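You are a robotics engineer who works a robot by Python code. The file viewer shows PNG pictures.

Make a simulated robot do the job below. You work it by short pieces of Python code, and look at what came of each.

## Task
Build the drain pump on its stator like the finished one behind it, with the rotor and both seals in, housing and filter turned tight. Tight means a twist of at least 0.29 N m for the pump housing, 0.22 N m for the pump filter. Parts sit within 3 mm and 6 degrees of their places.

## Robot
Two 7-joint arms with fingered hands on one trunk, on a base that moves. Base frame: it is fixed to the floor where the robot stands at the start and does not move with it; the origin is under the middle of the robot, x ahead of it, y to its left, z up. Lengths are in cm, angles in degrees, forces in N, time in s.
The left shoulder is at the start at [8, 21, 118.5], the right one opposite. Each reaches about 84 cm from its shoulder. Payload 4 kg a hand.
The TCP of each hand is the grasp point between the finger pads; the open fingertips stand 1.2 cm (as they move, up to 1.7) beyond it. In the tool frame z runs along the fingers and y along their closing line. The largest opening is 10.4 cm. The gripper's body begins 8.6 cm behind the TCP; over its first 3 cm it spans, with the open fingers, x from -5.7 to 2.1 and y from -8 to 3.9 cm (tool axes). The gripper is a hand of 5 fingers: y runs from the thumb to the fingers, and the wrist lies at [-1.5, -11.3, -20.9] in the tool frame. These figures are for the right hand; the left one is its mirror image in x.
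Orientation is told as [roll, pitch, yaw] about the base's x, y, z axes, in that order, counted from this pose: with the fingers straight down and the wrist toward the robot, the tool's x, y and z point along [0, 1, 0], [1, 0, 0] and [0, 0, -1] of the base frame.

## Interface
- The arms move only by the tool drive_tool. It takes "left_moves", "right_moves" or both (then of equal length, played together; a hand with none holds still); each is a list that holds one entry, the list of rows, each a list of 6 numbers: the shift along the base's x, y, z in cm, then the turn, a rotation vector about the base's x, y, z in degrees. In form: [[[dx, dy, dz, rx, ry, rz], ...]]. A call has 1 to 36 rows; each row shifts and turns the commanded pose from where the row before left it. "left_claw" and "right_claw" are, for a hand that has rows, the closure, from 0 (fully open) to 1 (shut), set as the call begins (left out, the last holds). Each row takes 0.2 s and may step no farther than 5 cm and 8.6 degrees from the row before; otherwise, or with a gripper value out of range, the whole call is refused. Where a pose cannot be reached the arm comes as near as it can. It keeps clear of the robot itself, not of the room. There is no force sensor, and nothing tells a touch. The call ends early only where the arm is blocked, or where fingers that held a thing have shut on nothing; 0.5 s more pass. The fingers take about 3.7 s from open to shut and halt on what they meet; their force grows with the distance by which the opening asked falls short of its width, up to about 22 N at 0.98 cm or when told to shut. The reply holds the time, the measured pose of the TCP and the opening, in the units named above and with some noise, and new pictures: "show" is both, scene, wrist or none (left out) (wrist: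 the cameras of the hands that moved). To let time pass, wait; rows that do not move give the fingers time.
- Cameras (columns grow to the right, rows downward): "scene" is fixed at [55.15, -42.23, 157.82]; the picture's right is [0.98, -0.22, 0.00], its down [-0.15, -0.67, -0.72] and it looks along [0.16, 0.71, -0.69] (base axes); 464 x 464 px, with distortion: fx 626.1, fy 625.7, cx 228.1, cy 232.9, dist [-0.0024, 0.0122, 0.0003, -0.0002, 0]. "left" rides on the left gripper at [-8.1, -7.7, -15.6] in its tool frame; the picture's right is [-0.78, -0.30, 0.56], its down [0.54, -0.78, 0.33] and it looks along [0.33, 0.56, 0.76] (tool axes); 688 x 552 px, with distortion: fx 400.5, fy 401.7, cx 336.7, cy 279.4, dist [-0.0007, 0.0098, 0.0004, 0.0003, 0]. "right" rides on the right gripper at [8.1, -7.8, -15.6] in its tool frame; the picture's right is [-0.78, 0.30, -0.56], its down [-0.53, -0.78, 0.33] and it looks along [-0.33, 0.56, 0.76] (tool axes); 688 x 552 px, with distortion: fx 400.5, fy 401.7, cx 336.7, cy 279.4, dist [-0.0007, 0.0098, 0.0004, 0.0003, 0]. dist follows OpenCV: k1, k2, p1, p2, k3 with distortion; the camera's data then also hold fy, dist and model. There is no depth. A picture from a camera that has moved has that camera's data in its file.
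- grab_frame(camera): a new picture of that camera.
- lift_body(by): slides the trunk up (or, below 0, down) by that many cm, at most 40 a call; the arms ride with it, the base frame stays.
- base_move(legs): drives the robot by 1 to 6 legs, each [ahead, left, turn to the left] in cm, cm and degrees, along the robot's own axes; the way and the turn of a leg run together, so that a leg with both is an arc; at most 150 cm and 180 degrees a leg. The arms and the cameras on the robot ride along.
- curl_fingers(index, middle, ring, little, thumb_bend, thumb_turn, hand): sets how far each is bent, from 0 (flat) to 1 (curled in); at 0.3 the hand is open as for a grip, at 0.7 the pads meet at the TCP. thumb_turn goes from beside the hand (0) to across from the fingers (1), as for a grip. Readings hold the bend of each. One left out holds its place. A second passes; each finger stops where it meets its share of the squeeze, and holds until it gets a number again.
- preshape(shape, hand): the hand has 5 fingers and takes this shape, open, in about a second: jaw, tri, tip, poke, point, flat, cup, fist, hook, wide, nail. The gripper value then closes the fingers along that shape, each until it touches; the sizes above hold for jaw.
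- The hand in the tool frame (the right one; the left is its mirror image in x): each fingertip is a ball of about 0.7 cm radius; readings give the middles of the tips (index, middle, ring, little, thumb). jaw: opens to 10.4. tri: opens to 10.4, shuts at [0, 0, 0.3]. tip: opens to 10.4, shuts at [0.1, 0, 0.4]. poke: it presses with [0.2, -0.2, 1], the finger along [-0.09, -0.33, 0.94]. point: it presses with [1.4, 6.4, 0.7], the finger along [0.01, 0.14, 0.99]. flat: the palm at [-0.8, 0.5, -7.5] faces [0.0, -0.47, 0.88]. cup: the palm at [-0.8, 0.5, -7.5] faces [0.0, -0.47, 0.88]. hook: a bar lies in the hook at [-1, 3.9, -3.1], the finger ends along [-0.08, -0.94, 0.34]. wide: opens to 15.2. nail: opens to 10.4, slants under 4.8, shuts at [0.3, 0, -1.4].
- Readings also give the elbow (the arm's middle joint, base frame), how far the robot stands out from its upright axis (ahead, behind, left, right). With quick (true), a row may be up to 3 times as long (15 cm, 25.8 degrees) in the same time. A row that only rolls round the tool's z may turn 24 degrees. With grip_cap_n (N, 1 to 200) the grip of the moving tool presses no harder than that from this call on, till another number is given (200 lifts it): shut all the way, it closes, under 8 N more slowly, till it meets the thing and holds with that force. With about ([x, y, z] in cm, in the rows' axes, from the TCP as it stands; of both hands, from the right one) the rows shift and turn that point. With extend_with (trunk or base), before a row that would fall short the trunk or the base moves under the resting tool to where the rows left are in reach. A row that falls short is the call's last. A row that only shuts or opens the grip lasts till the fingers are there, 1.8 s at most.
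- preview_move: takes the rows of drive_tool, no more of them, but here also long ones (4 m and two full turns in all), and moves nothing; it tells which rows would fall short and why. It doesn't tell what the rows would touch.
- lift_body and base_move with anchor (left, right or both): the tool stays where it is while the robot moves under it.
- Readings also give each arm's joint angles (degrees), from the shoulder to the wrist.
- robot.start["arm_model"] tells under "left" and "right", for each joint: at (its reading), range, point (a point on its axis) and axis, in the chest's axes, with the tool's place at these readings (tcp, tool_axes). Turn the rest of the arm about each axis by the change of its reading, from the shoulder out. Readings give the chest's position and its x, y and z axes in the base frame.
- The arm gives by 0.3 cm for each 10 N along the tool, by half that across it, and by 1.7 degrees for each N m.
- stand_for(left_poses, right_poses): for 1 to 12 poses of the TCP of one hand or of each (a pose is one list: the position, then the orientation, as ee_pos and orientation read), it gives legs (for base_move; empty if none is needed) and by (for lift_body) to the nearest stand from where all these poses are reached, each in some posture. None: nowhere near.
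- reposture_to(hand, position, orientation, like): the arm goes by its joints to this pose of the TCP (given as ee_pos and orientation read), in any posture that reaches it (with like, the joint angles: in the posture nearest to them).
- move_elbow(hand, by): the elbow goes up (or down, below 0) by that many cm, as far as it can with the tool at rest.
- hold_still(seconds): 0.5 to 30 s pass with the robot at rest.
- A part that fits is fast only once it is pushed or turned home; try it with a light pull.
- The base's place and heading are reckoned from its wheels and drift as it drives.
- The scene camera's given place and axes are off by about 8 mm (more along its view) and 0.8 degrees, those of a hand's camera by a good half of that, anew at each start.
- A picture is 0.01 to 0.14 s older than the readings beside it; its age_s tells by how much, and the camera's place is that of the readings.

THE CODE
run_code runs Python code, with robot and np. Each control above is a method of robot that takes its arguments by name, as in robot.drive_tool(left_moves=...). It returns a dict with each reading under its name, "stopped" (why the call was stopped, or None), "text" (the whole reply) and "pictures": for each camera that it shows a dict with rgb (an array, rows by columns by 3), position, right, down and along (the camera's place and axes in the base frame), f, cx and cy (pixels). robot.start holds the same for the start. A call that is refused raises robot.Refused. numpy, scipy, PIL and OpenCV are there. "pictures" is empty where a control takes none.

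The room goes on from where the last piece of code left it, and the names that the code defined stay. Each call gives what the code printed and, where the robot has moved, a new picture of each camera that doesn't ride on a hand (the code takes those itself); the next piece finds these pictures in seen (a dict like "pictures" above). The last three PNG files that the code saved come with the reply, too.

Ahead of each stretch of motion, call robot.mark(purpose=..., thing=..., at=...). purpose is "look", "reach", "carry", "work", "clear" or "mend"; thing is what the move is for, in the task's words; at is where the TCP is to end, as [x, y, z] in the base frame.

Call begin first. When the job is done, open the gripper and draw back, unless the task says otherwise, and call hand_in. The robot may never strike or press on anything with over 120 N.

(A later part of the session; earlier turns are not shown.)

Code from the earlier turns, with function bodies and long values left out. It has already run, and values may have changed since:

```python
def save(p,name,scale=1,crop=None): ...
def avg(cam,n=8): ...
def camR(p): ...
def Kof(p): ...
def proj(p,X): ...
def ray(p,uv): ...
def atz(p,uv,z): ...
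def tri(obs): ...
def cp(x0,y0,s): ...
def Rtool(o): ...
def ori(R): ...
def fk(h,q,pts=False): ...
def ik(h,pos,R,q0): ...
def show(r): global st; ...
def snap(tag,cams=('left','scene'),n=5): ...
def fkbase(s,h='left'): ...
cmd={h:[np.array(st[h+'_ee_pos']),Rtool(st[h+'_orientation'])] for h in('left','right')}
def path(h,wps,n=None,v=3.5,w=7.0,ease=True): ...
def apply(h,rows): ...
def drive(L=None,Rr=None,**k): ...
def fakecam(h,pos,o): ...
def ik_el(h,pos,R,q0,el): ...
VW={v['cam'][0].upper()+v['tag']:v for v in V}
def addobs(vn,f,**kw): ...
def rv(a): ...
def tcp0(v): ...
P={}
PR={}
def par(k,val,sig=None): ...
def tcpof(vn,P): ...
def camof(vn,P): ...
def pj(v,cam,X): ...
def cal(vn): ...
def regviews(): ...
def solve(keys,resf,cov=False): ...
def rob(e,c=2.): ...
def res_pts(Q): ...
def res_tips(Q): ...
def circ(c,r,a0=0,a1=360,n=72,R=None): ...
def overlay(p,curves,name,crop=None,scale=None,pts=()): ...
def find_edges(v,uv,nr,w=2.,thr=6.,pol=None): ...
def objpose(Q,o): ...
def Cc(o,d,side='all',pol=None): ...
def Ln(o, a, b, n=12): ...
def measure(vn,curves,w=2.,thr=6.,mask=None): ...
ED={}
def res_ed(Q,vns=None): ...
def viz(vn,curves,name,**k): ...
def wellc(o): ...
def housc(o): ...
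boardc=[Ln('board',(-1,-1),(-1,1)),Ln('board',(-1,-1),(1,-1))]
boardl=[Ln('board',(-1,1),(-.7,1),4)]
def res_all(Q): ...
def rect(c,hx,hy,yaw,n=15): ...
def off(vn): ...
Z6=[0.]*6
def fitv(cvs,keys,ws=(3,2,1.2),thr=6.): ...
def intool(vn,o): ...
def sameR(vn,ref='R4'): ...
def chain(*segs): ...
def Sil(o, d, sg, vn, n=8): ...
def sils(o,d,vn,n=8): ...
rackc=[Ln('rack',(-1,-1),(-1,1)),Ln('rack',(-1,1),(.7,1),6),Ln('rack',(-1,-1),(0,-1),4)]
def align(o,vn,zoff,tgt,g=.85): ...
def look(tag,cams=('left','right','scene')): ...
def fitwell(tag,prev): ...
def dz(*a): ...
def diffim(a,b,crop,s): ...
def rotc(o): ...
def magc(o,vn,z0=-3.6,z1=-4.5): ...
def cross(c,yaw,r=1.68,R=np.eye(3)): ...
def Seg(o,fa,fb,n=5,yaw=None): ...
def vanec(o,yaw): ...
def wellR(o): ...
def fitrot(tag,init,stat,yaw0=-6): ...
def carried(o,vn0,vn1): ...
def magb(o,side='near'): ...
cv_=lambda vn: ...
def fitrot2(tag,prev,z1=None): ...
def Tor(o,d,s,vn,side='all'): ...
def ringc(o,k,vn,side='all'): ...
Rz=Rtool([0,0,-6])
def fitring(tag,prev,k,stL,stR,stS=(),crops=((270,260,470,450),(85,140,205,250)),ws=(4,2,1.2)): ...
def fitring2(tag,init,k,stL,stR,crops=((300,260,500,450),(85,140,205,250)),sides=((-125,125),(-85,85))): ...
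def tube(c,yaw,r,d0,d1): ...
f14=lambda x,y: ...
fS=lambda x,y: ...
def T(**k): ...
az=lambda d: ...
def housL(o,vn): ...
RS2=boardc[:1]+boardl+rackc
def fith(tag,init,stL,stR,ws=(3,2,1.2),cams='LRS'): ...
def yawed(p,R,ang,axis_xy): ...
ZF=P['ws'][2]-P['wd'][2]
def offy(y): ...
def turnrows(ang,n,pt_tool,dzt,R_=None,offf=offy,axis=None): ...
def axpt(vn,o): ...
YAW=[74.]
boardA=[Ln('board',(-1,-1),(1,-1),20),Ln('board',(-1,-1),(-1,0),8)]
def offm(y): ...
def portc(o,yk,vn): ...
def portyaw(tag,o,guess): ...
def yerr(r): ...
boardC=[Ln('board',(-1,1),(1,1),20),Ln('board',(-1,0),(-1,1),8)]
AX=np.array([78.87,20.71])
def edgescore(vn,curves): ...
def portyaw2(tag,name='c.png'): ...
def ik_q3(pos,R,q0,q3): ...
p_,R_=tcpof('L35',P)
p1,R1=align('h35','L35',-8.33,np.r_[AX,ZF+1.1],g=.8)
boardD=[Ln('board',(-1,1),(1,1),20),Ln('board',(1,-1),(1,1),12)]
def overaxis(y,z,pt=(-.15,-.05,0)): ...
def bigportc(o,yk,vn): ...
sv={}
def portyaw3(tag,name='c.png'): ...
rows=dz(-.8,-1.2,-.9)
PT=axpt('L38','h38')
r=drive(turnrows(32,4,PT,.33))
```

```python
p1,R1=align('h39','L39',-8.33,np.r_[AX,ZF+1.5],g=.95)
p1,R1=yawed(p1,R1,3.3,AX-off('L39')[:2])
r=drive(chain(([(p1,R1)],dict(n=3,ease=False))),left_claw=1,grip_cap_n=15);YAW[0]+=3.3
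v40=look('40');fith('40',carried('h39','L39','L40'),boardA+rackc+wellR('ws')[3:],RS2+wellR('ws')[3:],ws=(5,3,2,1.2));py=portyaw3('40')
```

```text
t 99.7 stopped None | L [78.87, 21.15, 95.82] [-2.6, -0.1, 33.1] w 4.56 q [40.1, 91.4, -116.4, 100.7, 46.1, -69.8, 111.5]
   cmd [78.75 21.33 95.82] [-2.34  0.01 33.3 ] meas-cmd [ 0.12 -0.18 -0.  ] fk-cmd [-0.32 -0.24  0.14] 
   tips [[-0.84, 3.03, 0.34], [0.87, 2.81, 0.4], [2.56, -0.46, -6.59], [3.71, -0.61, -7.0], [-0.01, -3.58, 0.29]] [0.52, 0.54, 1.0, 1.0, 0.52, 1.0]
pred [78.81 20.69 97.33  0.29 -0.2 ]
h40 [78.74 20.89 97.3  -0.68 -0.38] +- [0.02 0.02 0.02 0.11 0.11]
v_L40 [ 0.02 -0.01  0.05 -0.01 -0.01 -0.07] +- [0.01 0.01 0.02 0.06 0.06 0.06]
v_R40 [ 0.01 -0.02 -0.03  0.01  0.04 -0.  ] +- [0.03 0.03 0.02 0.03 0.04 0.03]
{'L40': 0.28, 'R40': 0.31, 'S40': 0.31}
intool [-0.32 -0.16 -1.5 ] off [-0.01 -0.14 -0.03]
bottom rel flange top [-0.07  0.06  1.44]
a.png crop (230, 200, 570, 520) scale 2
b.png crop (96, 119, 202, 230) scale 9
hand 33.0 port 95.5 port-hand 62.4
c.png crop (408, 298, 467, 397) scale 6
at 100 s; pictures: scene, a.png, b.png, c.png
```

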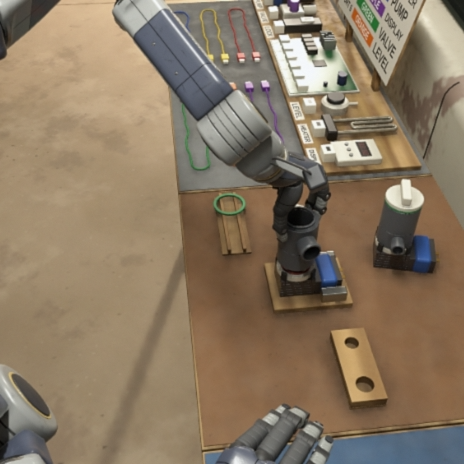

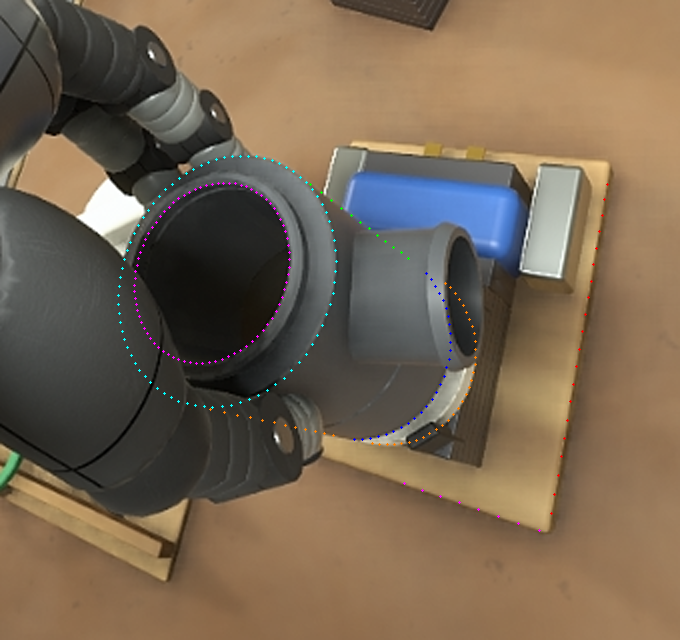

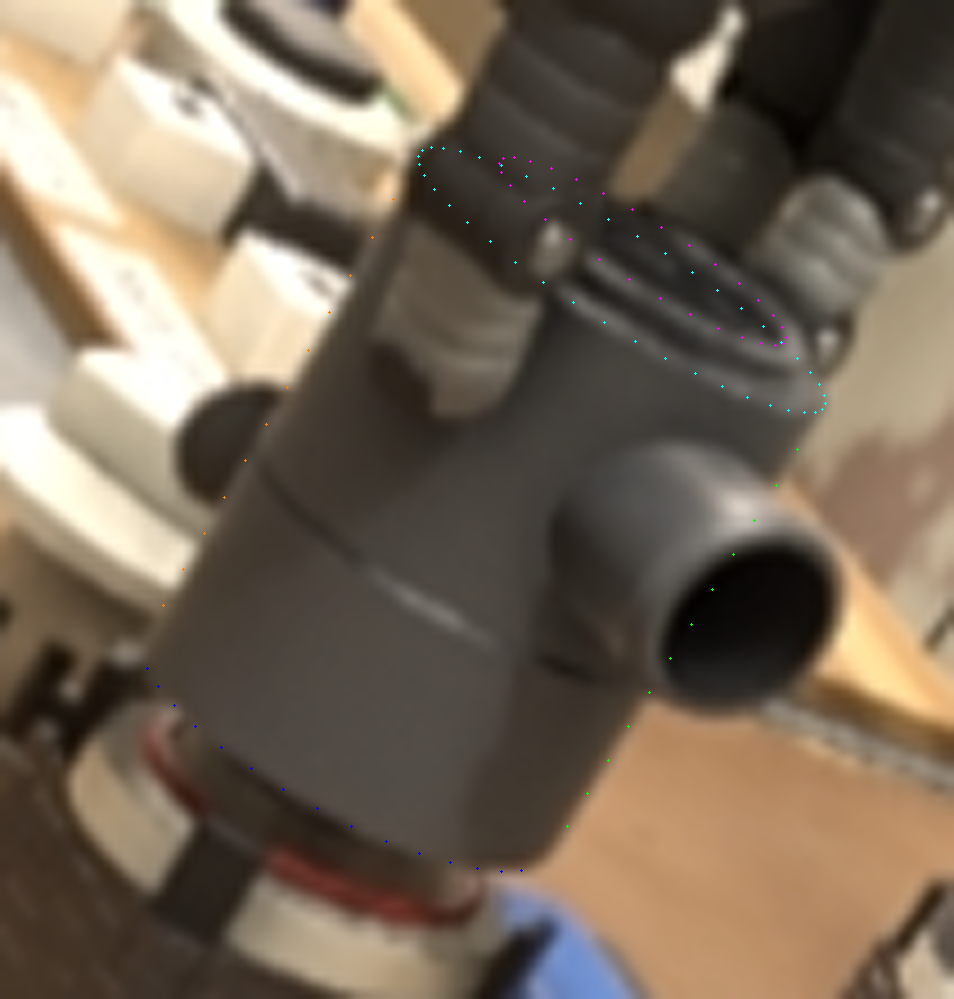

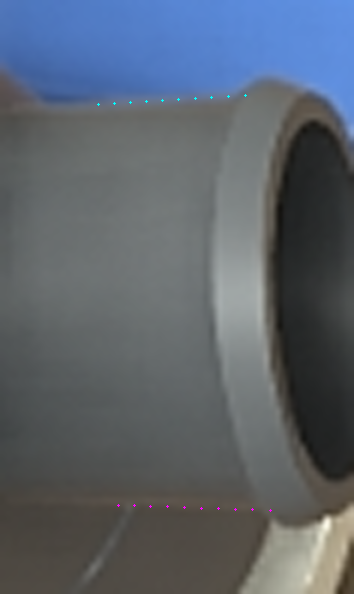

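```python
p1,R1=align('h40','L40',-8.33,np.r_[AX,ZF+1.25],g=.9)
p1,R1=yawed(p1,R1,4.5,AX-off('L40')[:2]);YAW[0]+=4.5
r=drive(chain(([(p1,R1)],dict(n=2,ease=False)),([(p1-[0,0,1.05],None)],dict(n=4,ease=False))))
v41=look('41');fith('41',carried('h40','L40','L41'),boardA+rackc+wellR('ws')[3:],RS2+wellR('ws')[3:],ws=(5,3,2,1.2));py=portyaw3('41')
PT=axpt('L41','h41');print(PT)
print(robot.preview_move(left_moves=[turnrows(-216,27,PT,-.3,offf=offm)])['text'])
```

```text
t 101.4 stopped None | L [78.78, 20.87, 94.73] [-2.1, -0.2, 37.7] w 4.61 q [37.2, 89.5, -117.0, 98.1, 46.3, -73.2, 115.6]
   cmd [78.84 21.18 94.59] [-1.64 -0.04 37.8 ] meas-cmd [-0.06 -0.31  0.14] fk-cmd [-0.22 -0.22  0.34] 
   tips [[-0.84, 3.03, 0.34], [1.03, 2.84, 0.4], [2.56, -0.46, -6.59], [3.71, -0.61, -7.0], [-0.04, -3.5, 0.26]] [0.52, 0.54, 1.0, 1.0, 0.52, 1.0]
pred [78.85 20.58 96.18 -0.13 -0.2 ]
h41 [78.89 20.69 96.32  0.13  0.09] +- [0.01 0.02 0.02 0.11 0.13]
v_L41 [ 0.02  0.08  0.09  0.01 -0.01 -0.03] +- [0.01 0.01 0.02 0.06 0.06 0.05]
v_R41 [-0.01 -0.01 -0.04 -0.01  0.07  0.02] +- [0.03 0.03 0.02 0.03 0.04 0.03]
{'L41': 0.28, 'R41': 0.31, 'S41': 0.32}
intool [-0.32 -0.13 -1.55] off [-0.   -0.2   0.18]
bottom rel flange top [ 0.01 -0.03  0.46]
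a.png crop (230, 200, 570, 520) scale 2
b.png crop (94, 127, 200, 237) scale 9
hand 37.7 port 100.4 port-hand 62.7
c.png crop (407, 297, 466, 396) scale 6
[-0.26 -0.14  0.  ]
every row is in reach
left fingertips at the last pose, as now bent (base frame): [[75.5, 21.1, 94.0], [75.8, 19.2, 93.9], [79.0, 17.6, 100.8], [79.3, 16.4, 101.2], [82.1, 20.4, 94.1]]
at 101 s; pictures: scene, a.png, b.png, c.png
```

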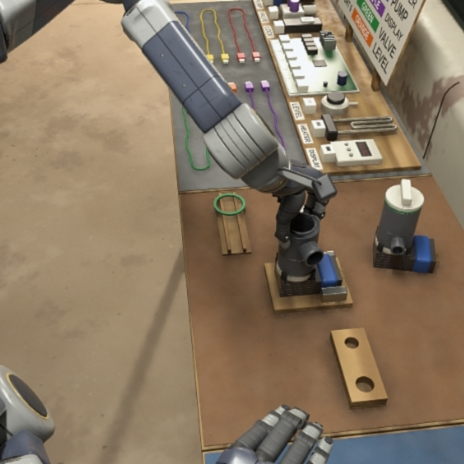

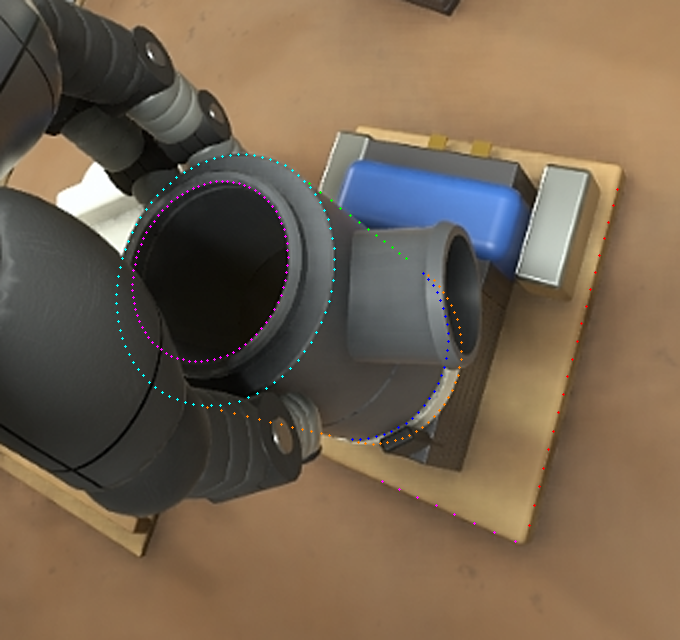

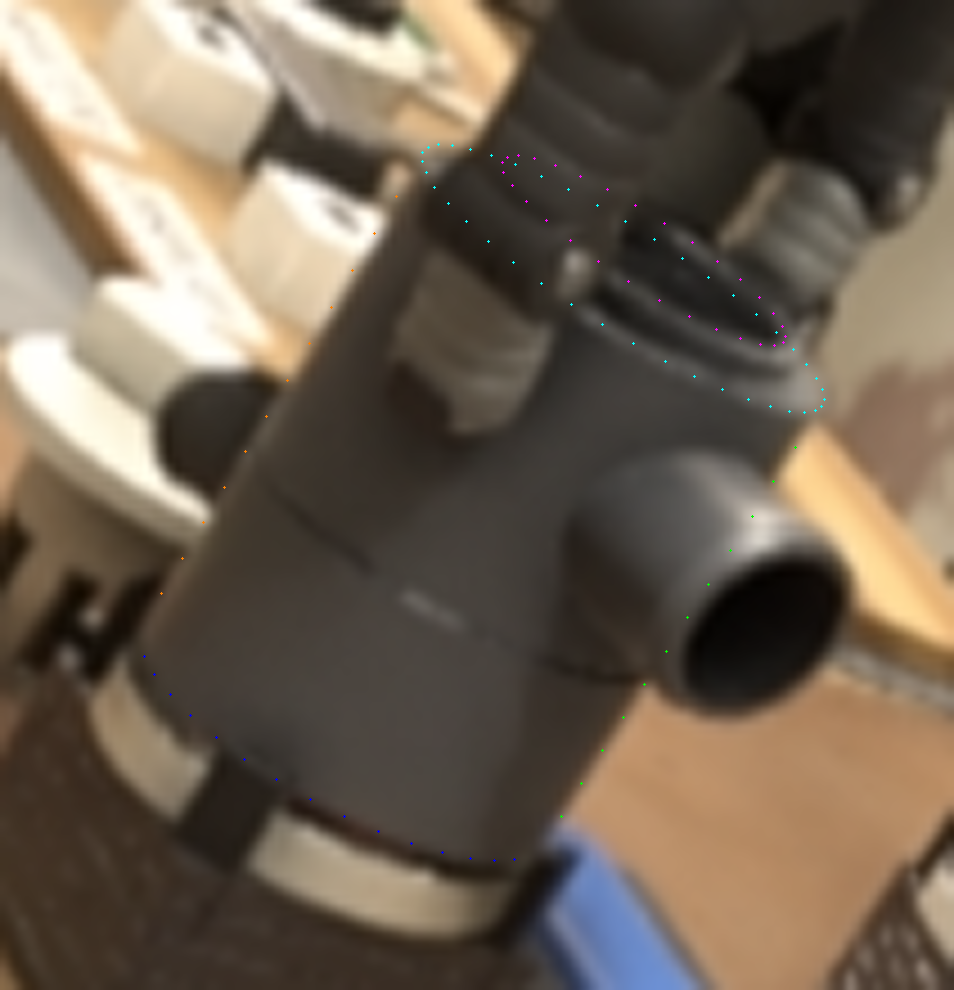

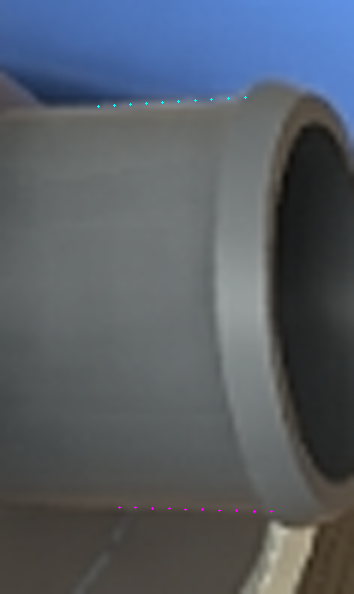

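```python
robot.mark(purpose='work',thing='pump housing: turn it tight',at=[78.8,20.6,94.4])
def notes(r): print([l for l in r['text'].split('\n') if 'reach' in l or 'allow' in l or 'block' in l])
r=drive(turnrows(-184,23,PT,-.2,offf=offm));YAW[0]-=184;print(yerr(r));notes(r)
v42=look('42');fith('42',np.r_[AX,96,0,0],boardC+wellR('ws')[3:],RS2+wellR('ws')[3:],ws=(6,4,2,1.2));py=portyaw3('42')
```

```text
t 107.2 stopped None | L [78.84, 20.19, 94.51] [-1.8, -0.2, -146.4] w 4.73 q [21.2, 78.1, -96.5, 33.8, 114.5, -103.3, -132.4]
   cmd [78.83 20.34 94.39] [  -1.64   -0.04 -146.2 ] meas-cmd [ 0.01 -0.15  0.12] fk-cmd [-0.24 -0.27  0.19] 
   tips [[-0.91, 3.0, 0.42], [0.88, 2.91, 0.3], [2.56, -0.46, -6.59], [3.71, -0.61, -7.0], [-0.12, -3.63, 0.31]] [0.53, 0.55, 1.0, 1.0, 0.51, 1.0]
-0.19961433310379562
["left joints allow a turn about the tool's z of: [40.0, -100.0]"]
pred [78.87 20.71 96.    0.    0.  ]
h42 [78.8  20.57 96.07 -0.27  0.11] +- [0.02 0.02 0.02 0.12 0.13]
v_L42 [ 0.02 -0.06 -0.   -0.08 -0.05 -0.04] +- [0.01 0.01 0.03 0.06 0.06 0.06]
v_R42 [ 0.02 -0.03 -0.03  0.01  0.04 -0.04] +- [0.03 0.03 0.02 0.03 0.04 0.03]
{'L42': 0.3, 'R42': 0.32, 'S42': 0.41}
intool [-0.41 -0.24 -1.6 ] off [-0.03 -0.21  0.08]
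bottom rel flange top [-0.08 -0.2   0.21]
a.png crop (230, 200, 570, 520) scale 2
b.png crop (92, 129, 198, 239) scale 9
hand -146.4 port -83.6 port-hand 62.9
c.png crop (410, 297, 469, 397) scale 6
at 107 s; pictures: scene, a.png, b.png, c.png
```

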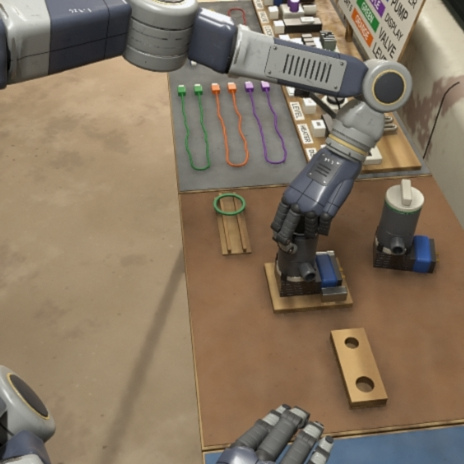

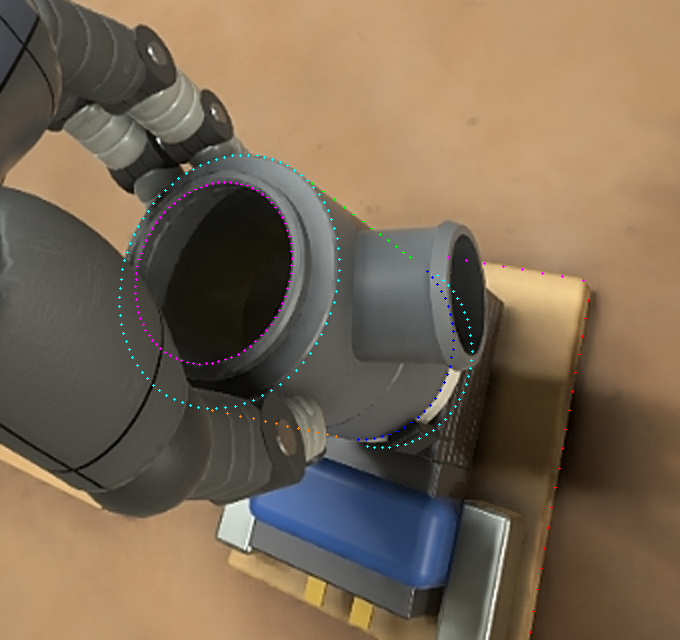

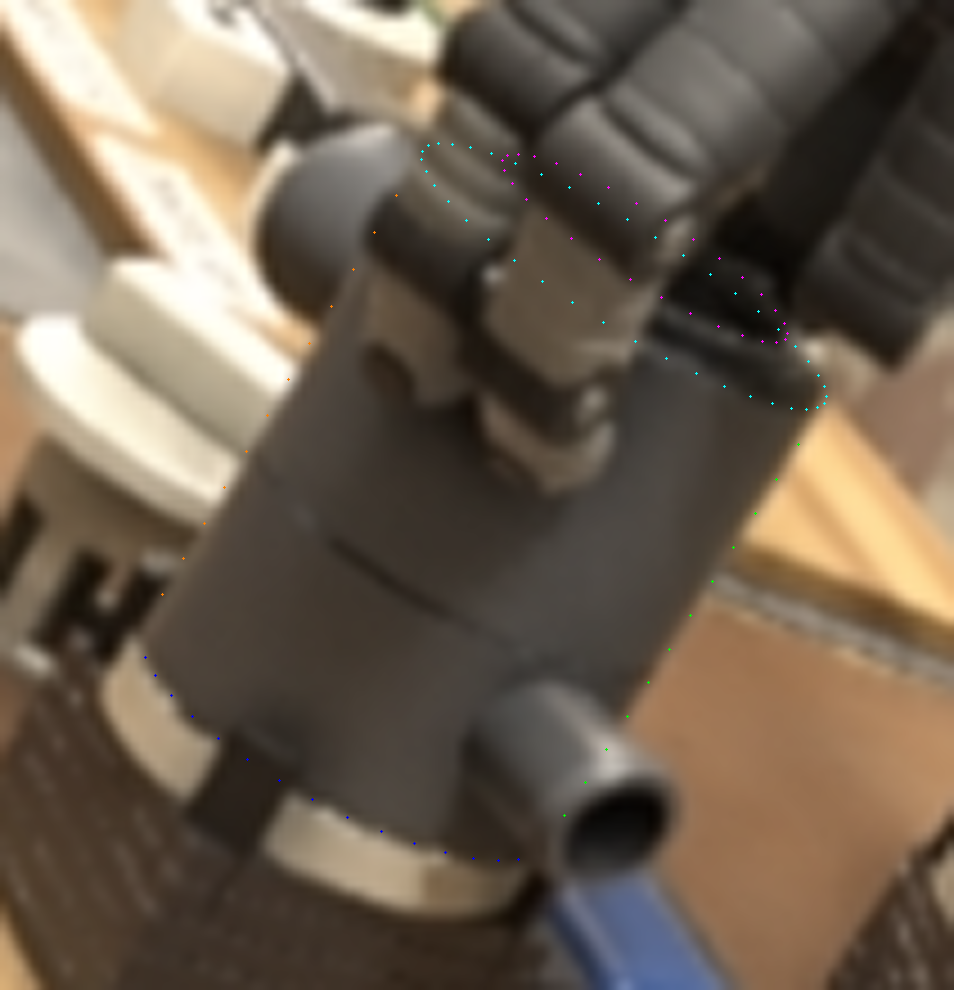

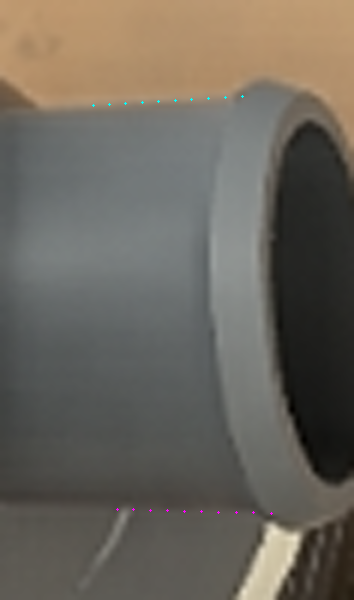

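```python
par('hs',[78.88,20.72,95.98,0,0])
def regh(tag):
    vn='L'+tag;PR['v_'+vn]=(np.zeros(6),np.array([.3]*3+[.1]*3));P['v_'+vn][:2]=[.1,.13]
    fitv({vn:housL('hs',vn)+boardC},[],ws=(6,4,2,1.2),thr=4);P['h'+tag]=P['hs'].copy();print(off(vn),intool(vn,'hs'))
    viz(vn,housL('hs',vn)+boardC,'a.png',crop=(230,200,570,520));return portyaw3(tag)
regh('42');PT=axpt('L42','hs');print(PT)
r=drive(turnrows(-12,2,PT,-.02,offf=offm),left_claw=1,grip_cap_n=19);YAW[0]-=12;print('err',yerr(r));notes(r)
v43=look('43');regh('43')
r=drive(turnrows(-8,2,PT,0,offf=offm));YAW[0]-=8;print('err',yerr(r));notes(r)
v44=look('44');regh('44')
```

```text
v_L42 [ 0.1   0.12 -0.07  0.09  0.04  0.08] +- [0.01 0.01 0.02 0.06 0.06 0.09]
{'L42': 0.33}
[ 0.05 -0.03  0.01] [-0.4  -0.22 -1.57]
a.png crop (230, 200, 570, 520) scale 2
hand -146.3 port -83.3 port-hand 63.0
c.png crop (409, 297, 469, 396) scale 6
[-0.35 -0.23  0.  ]
t 108.0 stopped None | L [78.74, 20.1, 94.45] [-2.0, 0.2, -158.0] w 4.57 q [17.3, 78.5, -97.5, 31.2, 110.9, -107.0, -142.0]
   cmd [78.7  20.24 94.37] [  -1.64   -0.04 -158.2 ] meas-cmd [ 0.04 -0.14  0.08] fk-cmd [-0.15 -0.23  0.23] 
   tips [[-0.91, 3.0, 0.42], [0.91, 2.75, 0.33], [2.56, -0.46, -6.59], [3.71, -0.61, -7.0], [-0.27, -3.62, 0.29]] [0.53, 0.55, 1.0, 1.0, 0.53, 0.99]
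err 0.20038566689621007
["left joints allow a turn about the tool's z of: [30.0, -110.0]"]
v_L43 [ 0.13  0.15 -0.01  0.07 -0.    0.06] +- [0.01 0.01 0.02 0.06 0.06 0.09]
{'L43': 0.31}
[ 0.13 -0.01  0.03] [-0.49 -0.23 -1.57]
a.png crop (230, 200, 570, 520) scale 2
hand -157.9 port -92.2 port-hand 65.8
c.png crop (409, 292, 473, 391) scale 6
t 108.9 stopped None | L [78.66, 20.11, 94.41] [-1.7, -0.2, -165.5] w 4.5 q [15.3, 79.2, -100.4, 30.4, 110.7, -108.2, -148.5]
   cmd [78.63 20.27 94.37] [  -1.64   -0.04 -166.2 ] meas-cmd [ 0.03 -0.16  0.04] fk-cmd [-0.2  -0.25  0.23] 
   tips [[-0.77, 2.88, 0.43], [0.92, 2.6, 0.31], [2.56, -0.46, -6.59], [3.71, -0.61, -7.0], [-0.37, -3.58, 0.33]] [0.53, 0.56, 1.0, 1.0, 0.53, 0.98]
err 0.7003856668962385
["left joints allow a turn about the tool's z of: [30.0, -120.0]"]
v_L44 [ 0.11  0.12  0.02  0.13 -0.03  0.07] +- [0.01 0.01 0.02 0.05 0.06 0.09]
{'L44': 0.3}
[ 0.15 -0.07  0.03] [-0.53 -0.23 -1.57]
a.png crop (230, 200, 570, 520) scale 2
hand -165.4 port -96.0 port-hand 69.4
c.png crop (408, 286, 475, 386) scale 6
at 109 s; pictures: scene, a.png, c.png
```

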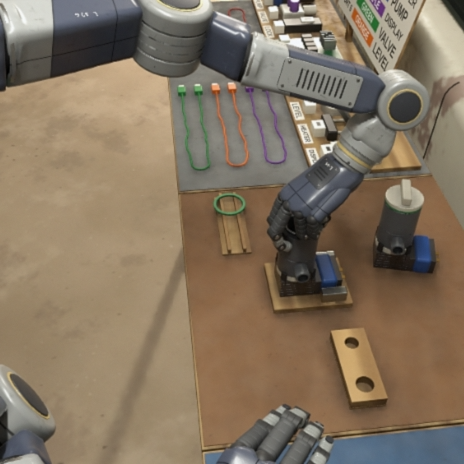

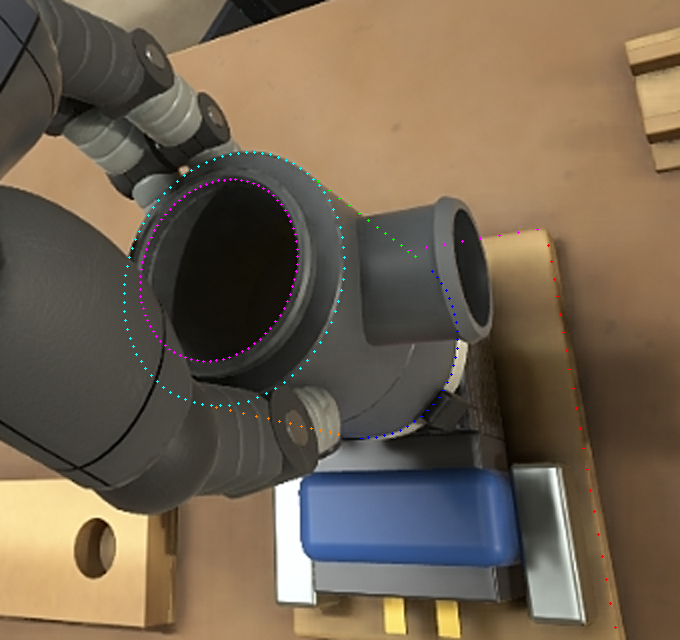

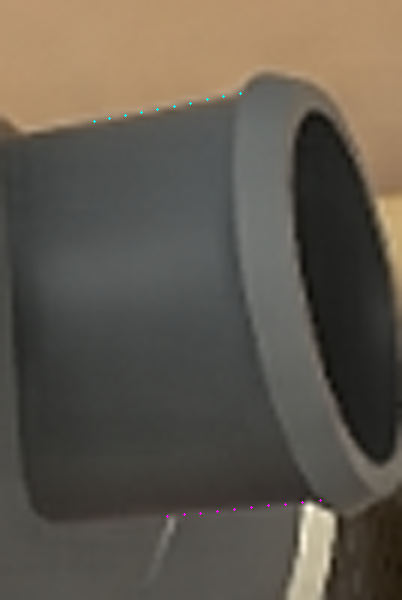

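```python
r=drive(turnrows(-5,2,PT,0,offf=offm));YAW[0]-=5;print('err',yerr(r));notes(r)
v45=look('45');regh('45')
```

```text
t 109.7 stopped None | L [78.7, 19.99, 94.43] [-2.1, 0.1, -170.2] w 4.47 q [14.2, 79.3, -100.9, 30.5, 108.9, -109.0, -152.0]
   cmd [78.59 20.29 94.37] [  -1.64   -0.04 -171.2 ] meas-cmd [ 0.11 -0.3   0.06] fk-cmd [-0.16 -0.41  0.27] 
   tips [[-0.92, 2.84, 0.37], [0.92, 2.6, 0.31], [2.56, -0.46, -6.59], [3.71, -0.61, -7.0], [-0.33, -3.46, 0.26]] [0.53, 0.56, 1.0, 1.0, 0.54, 0.99]
err 1.0003856668962214
["left joints allow a turn about the tool's z of: [20.0, -130.0]"]
v_L45 [ 0.07  0.13 -0.05  0.03 -0.04 -0.02] +- [0.01 0.01 0.02 0.05 0.07 0.09]
{'L45': 0.31}
[ 0.17 -0.2  -0.  ] [-0.66 -0.23 -1.59]
a.png crop (230, 200, 570, 520) scale 2
hand -170.2 port -97.9 port-hand 72.3
c.png crop (408, 280, 479, 381) scale 6
at 110 s; pictures: scene, a.png, c.png
```

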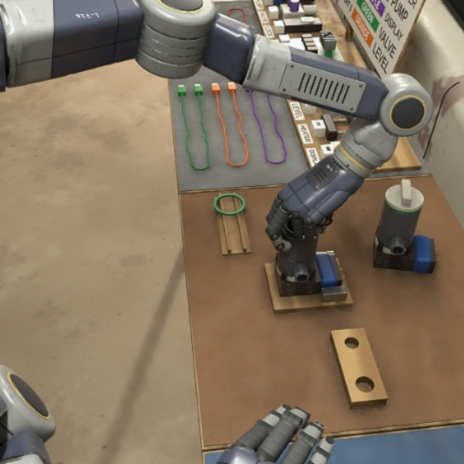

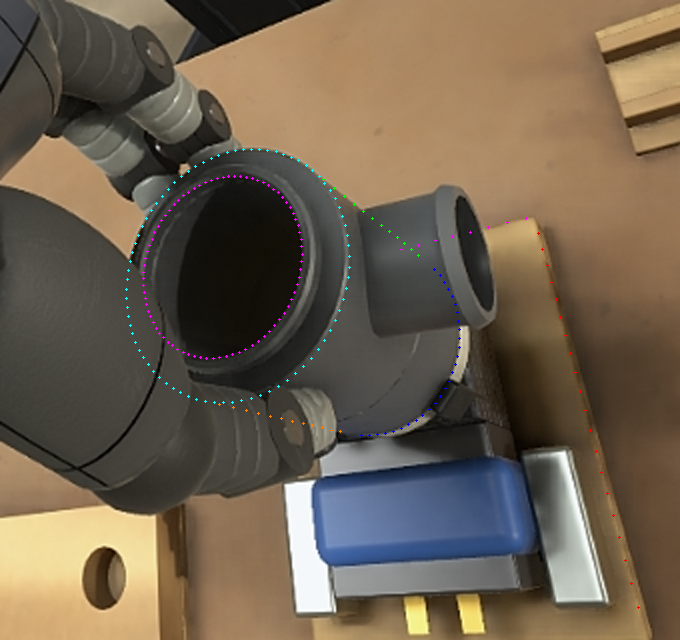

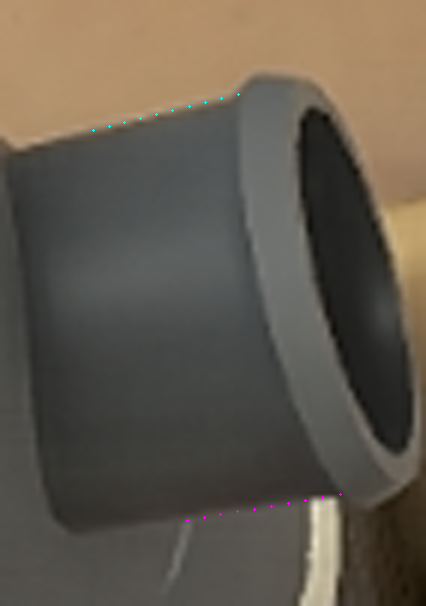

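```python
robot.mark(purpose='clear',thing='pump housing',at=[78.7,20.4,99.5])
c0=cmd['left'][0].copy()
r=drive([Z6]+chain(([(c0+[.1,.1,5],[0,0,-162])],dict(n=3,ease=False))),left_claw=.22)
robot.mark(purpose='reach',thing='green seal',at=[73,41.35,84.1])
c0=cmd['left'][0].copy();tg=np.r_[P['green'][:2],87.2]-Rz@[-.15,0,0]-[-.15,-.1,-.05]
rows=chain(([(c0+[-2.5,9,.3],[0,0,-85]),(tg+[0,-1,5],[0,0,-10])],dict(n=19,ease=False)),([(tg,[0,0,-6])],dict(n=3)))
print(robot.preview_move(left_moves=[rows])['text'])
r=drive(rows);notes(r);YAW[0]=-6
v46=look('46');save(v46['left'],'c.png',2)
fitv({'L46':ringc('green','grd','L46')+boardc[:1]+boardl+housL('hs','L46')},[],thr=3);print(off('L46'))
viz('L46',ringc('green','grd','L46'),'a.png');save(v46['right'],'b.png',5,(60,100,280,290))
```

```text
t 111.9 stopped None | L [78.7, 20.33, 99.38] [-0.1, 0.4, -162.4] w 8.12 q [20.0, 84.2, -98.0, 37.5, 114.2, -110.4, -142.4]
   cmd [78.69 20.39 99.37] [   0.    0. -162.] meas-cmd [ 0.01 -0.06  0.01] fk-cmd [-0.37 -0.15  0.23] 
   tips [[-0.82, 4.71, 0.41], [0.96, 4.74, 0.39], [2.54, -0.65, -5.4], [3.66, -0.83, -6.25], [-0.12, -4.89, 0.28]] [0.39, 0.39, 0.95, 0.96, 0.38, 0.98]
every row is in reach
left fingertips at the last pose, as now bent (base frame): [[77.7, 39.9, 86.9], [78.0, 41.7, 86.9], [72.7, 43.9, 92.8], [72.8, 45.1, 93.5], [68.3, 41.8, 87.0]]
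t 116.8 stopped None | L [73.15, 41.32, 87.31] [-0.3, 0.3, -5.7] w 8.12 q [81.4, 80.3, -122.7, 86.5, 72.8, -20.6, 11.5]
   cmd [73.16 41.46 87.25] [ 0.  0. -6.] meas-cmd [-0.01 -0.14  0.06] fk-cmd [-0.2  -0.17  0.2 ] 
   tips [[-0.82, 4.71, 0.41], [0.96, 4.74, 0.39], [2.54, -0.65, -5.4], [3.66, -0.83, -6.25], [-0.12, -4.89, 0.28]] [0.39, 0.39, 0.95, 0.96, 0.38, 0.98]
["left joints allow a turn about the tool's z of: [0.0, 0.0]"]
v_L46 [ 0.02 -0.   -0.02 -0.02 -0.   -0.04] +- [0.01 0.01 0.02 0.06 0.07 0.05]
{'L46': 0.3}
[-0.08 -0.15  0.02]
a.png crop (322, 290, 449, 427) scale 7
at 117 s; pictures: scene, c.png, a.png, b.png
```

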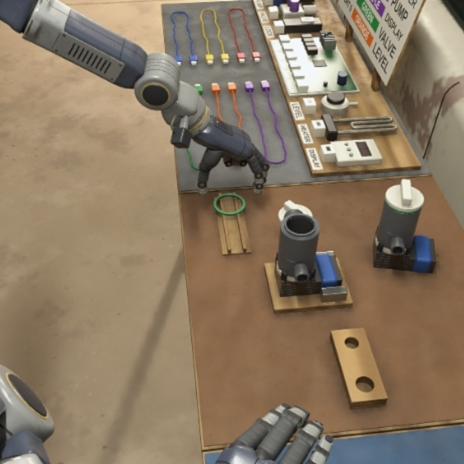

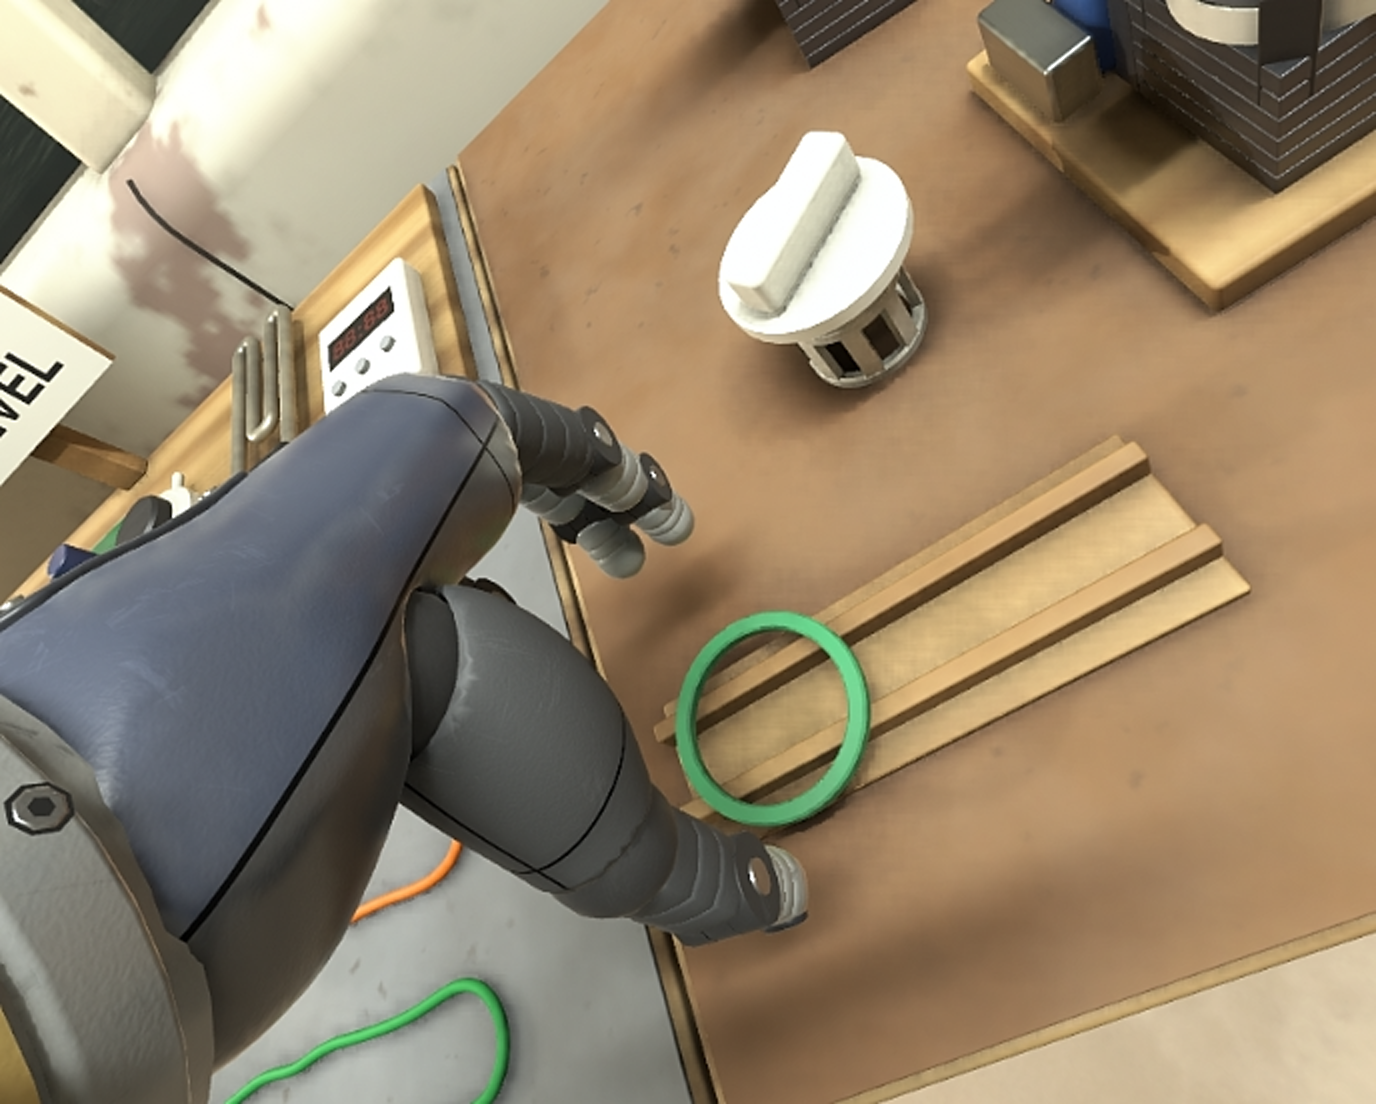

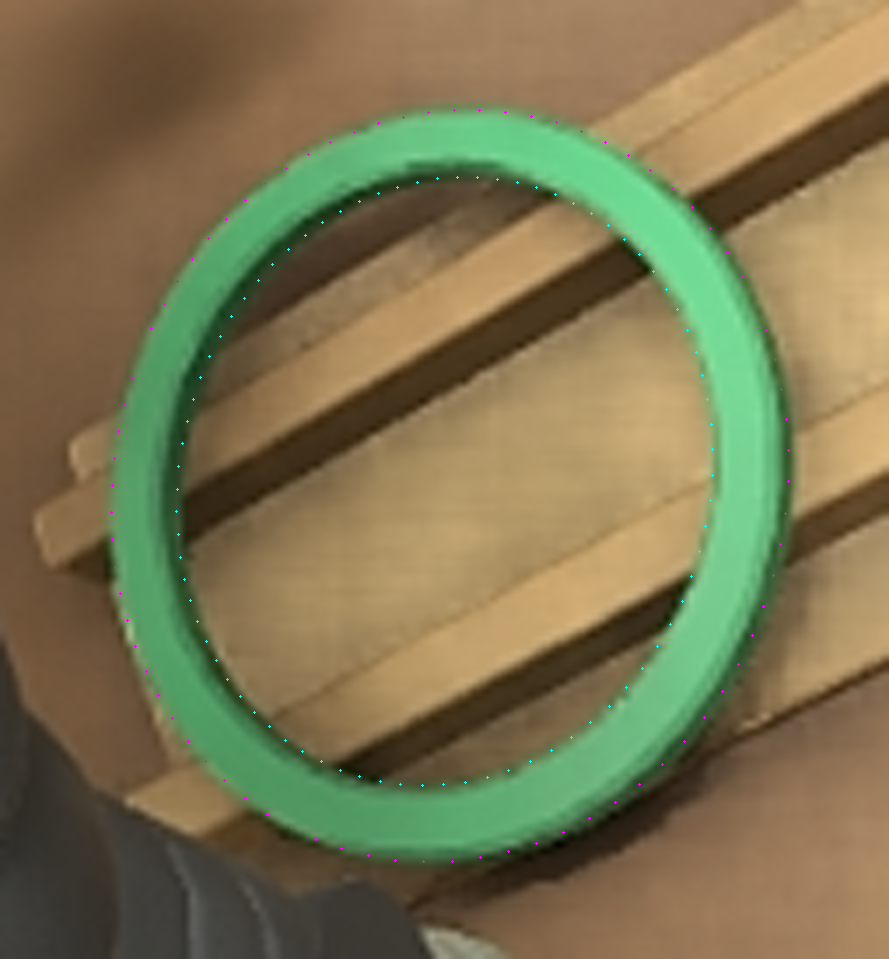

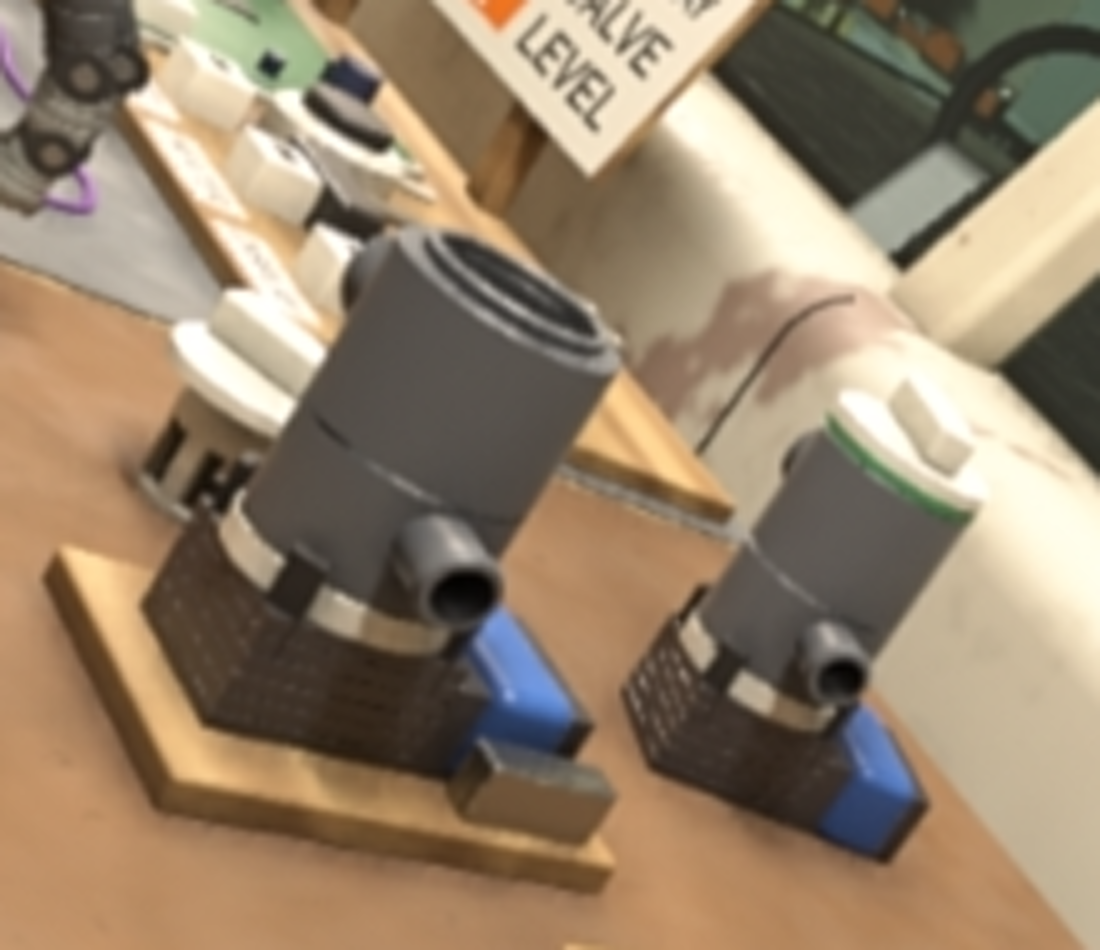

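```python
tg=P['green']-Rz@[-.15,0,.43]-off('L46')*[1,1,.5]
rows=path('left',[(tg,None)],n=4);print(robot.preview_move(left_moves=[rows])['text'][:60])
r=drive(rows,left_claw=.32);notes(r)
r=drive([Z6],left_claw=1,grip_cap_n=6)
v47=look('47')
fitring('47',np.r_[P['green'],0,0],'grd',boardc[:1]+boardl+[Ln('board',(-.7,1),(.9,1),12)],RS2+housL('hs','R47'),crops=((240,240,460,460),(0,90,110,190)))
```

```text
every row is in reach
left fingertips at the last pose, as n
t 117.9 stopped None | L [73.03, 41.6, 83.97] [-0.3, 0.3, -5.9] w 7.17 q [80.5, 75.8, -124.4, 81.9, 71.7, -18.2, 9.4]
   cmd [73.09 41.51 84.04] [ 0.  0. -6.] meas-cmd [-0.06  0.09 -0.07] fk-cmd [-0.25 -0.03  0.12] 
   tips [[-0.9, 4.14, 0.37], [0.95, 4.21, 0.41], [2.54, -0.65, -5.4], [3.68, -0.78, -6.19], [0.02, -4.29, 0.34]] [0.43, 0.43, 0.95, 0.96, 0.42, 0.99]
["left joints allow a turn about the tool's z of: [0.0, 0.0]"]
t 119.6 stopped None | L [73.03, 41.59, 83.99] [-0.3, 0.3, -5.9] w 5.1 q [80.5, 75.8, -124.4, 82.0, 71.6, -18.2, 9.5]
   cmd [73.09 41.51 84.04] [ 0.  0. -6.] meas-cmd [-0.06  0.08 -0.05] fk-cmd [-0.26 -0.11  0.13] 
   tips [[-0.85, 3.02, 0.34], [0.91, 2.96, 0.4], [2.53, -0.72, -5.97], [3.63, -0.89, -6.6], [-0.01, -3.58, 0.37]] [0.51, 0.52, 0.98, 0.99, 0.5, 1.0]
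pred [72.99 41.22 83.61  0.    0.  ]
g47 [72.88 41.16 83.6  -0.05  0.6 ] +- [0.03 0.03 0.03 0.32 0.39]
v_L47 [ 0.03 -0.02 -0.05 -0.02 -0.02  0.01] +- [0.03 0.02 0.03 0.07 0.07 0.06]
v_R47 [-0.01 -0.01 -0.03  0.04  0.04  0.01] +- [0.02 0.03 0.02 0.03 0.04 0.03]
{'L47': 0.31, 'R47': 0.3}
intool [-0.31 -0.12  0.35] off [-0.06 -0.05 -0.09]
a.png crop (240, 240, 460, 460) scale 4
b.png crop (0, 90, 110, 190) scale 9
at 120 s; pictures: scene, a.png, b.png
```

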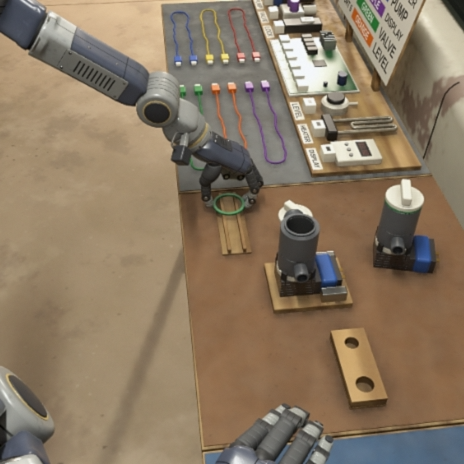

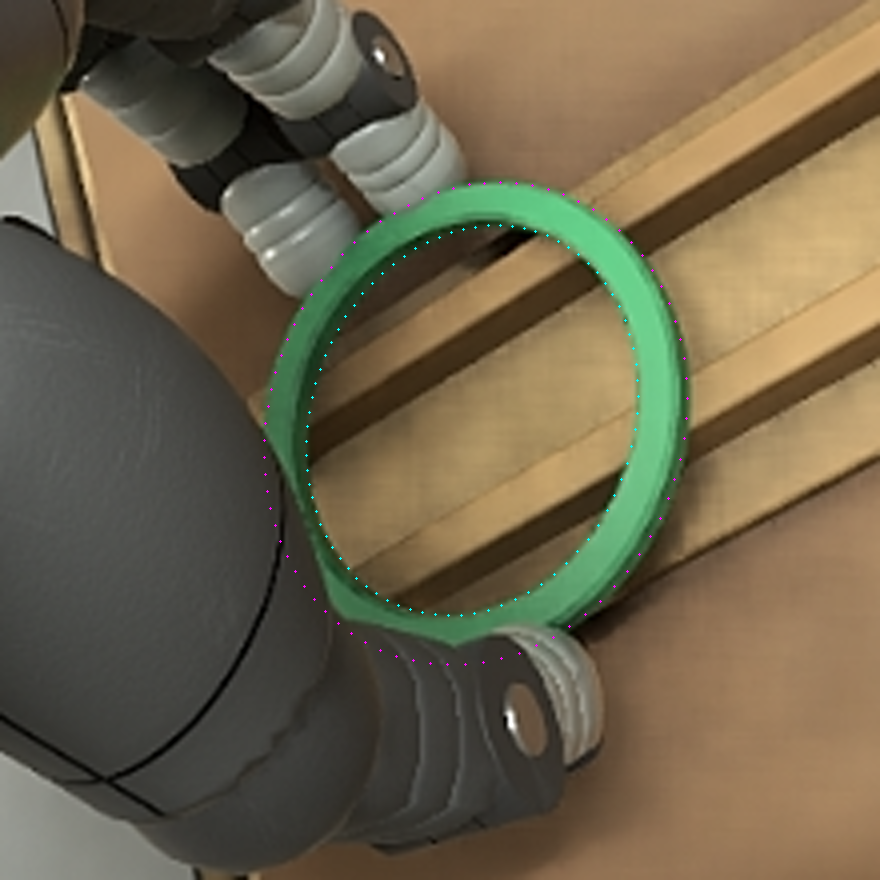

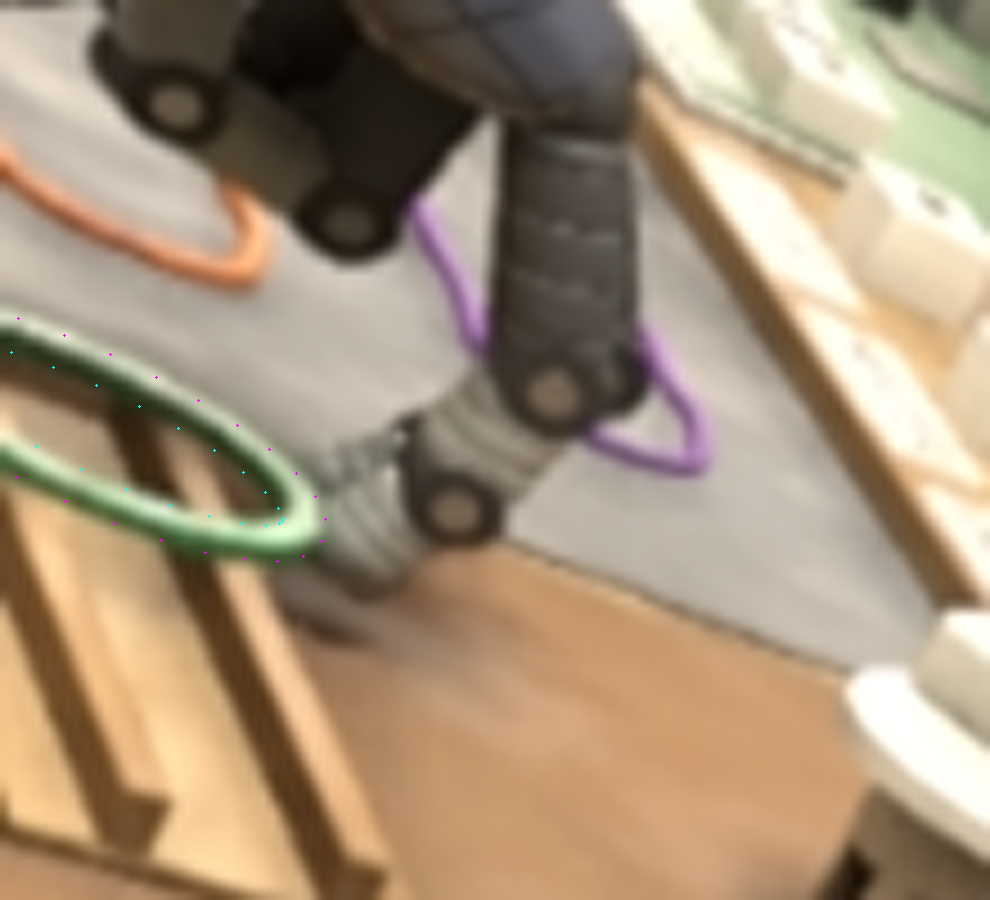

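```python
robot.mark(purpose='carry',thing='green seal onto the housing',at=[79,21,96.1])
c0=cmd['left'][0].copy()
p1,R1=align('g47','L47',0,P['hs'][:3]+[0,0,1.2],g=.7)
rows=chain(([(c0+[0,0,2],None)],dict(n=2,ease=False)),([(c0+[.8,-3,9],None),(p1+[-2.5,9,1.0],R1),(p1+[-.2,.8,1.1],None)],dict(v=2.9,ease=False)),([(p1,None)],dict(n=2,ease=False)))
print(robot.preview_move(left_moves=[rows])['text'][:60])
r=drive(rows);notes(r)
v48=look('48')
HL=lambda vn:boardc+rackc+housL('hs',vn)[2:]
fitring('48','47','grd',HL('L48'),RS2+housL('hs','R48')[1:],crops=((260,240,500,460),(100,100,220,210)));print(P['g48'][:3]-P['hs'][:3])
```

```text
every row is in reach
left fingertips at the last pose, as n
t 122.9 stopped None | L [79.2, 21.05, 97.85] [-0.2, -0.1, -6.3] w 5.06 q [56.0, 83.3, -105.5, 101.9, 49.1, -51.1, 56.1]
   cmd [79.09 21.07 97.62] [ 0.08 -0.41 -6.  ] meas-cmd [ 0.11 -0.02  0.23] fk-cmd [-0.28 -0.24  0.33] 
   tips [[-0.85, 3.02, 0.34], [0.91, 2.96, 0.4], [2.46, -0.4, -6.46], [3.71, -0.63, -7.09], [-0.01, -3.58, 0.37]] [0.51, 0.52, 1.0, 1.0, 0.49, 1.0]
["left joints allow a turn about the tool's z of: [20.0, -140.0]"]
pred [78.98 20.72 97.37  0.02  0.19]
g48 [78.96 20.63 97.19  0.61 -0.53] +- [0.02 0.02 0.02 0.25 0.27]
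v_L48 [-0.05 -0.08 -0.12 -0.04  0.02 -0.07] +- [0.01 0.01 0.03 0.06 0.06 0.05]
v_R48 [ 0.01 -0.02 -0.02  0.    0.05  0.01] +- [0.02 0.03 0.02 0.03 0.04 0.03]
{'L48': 0.28, 'R48': 0.3}
intool [-0.32 -0.09  0.41] off [-0.01 -0.13 -0.01]
a.png crop (260, 240, 500, 460) scale 4
b.png crop (100, 100, 220, 210) scale 8
[ 0.08 -0.09  1.21]
at 123 s; pictures: scene, a.png, b.png
```

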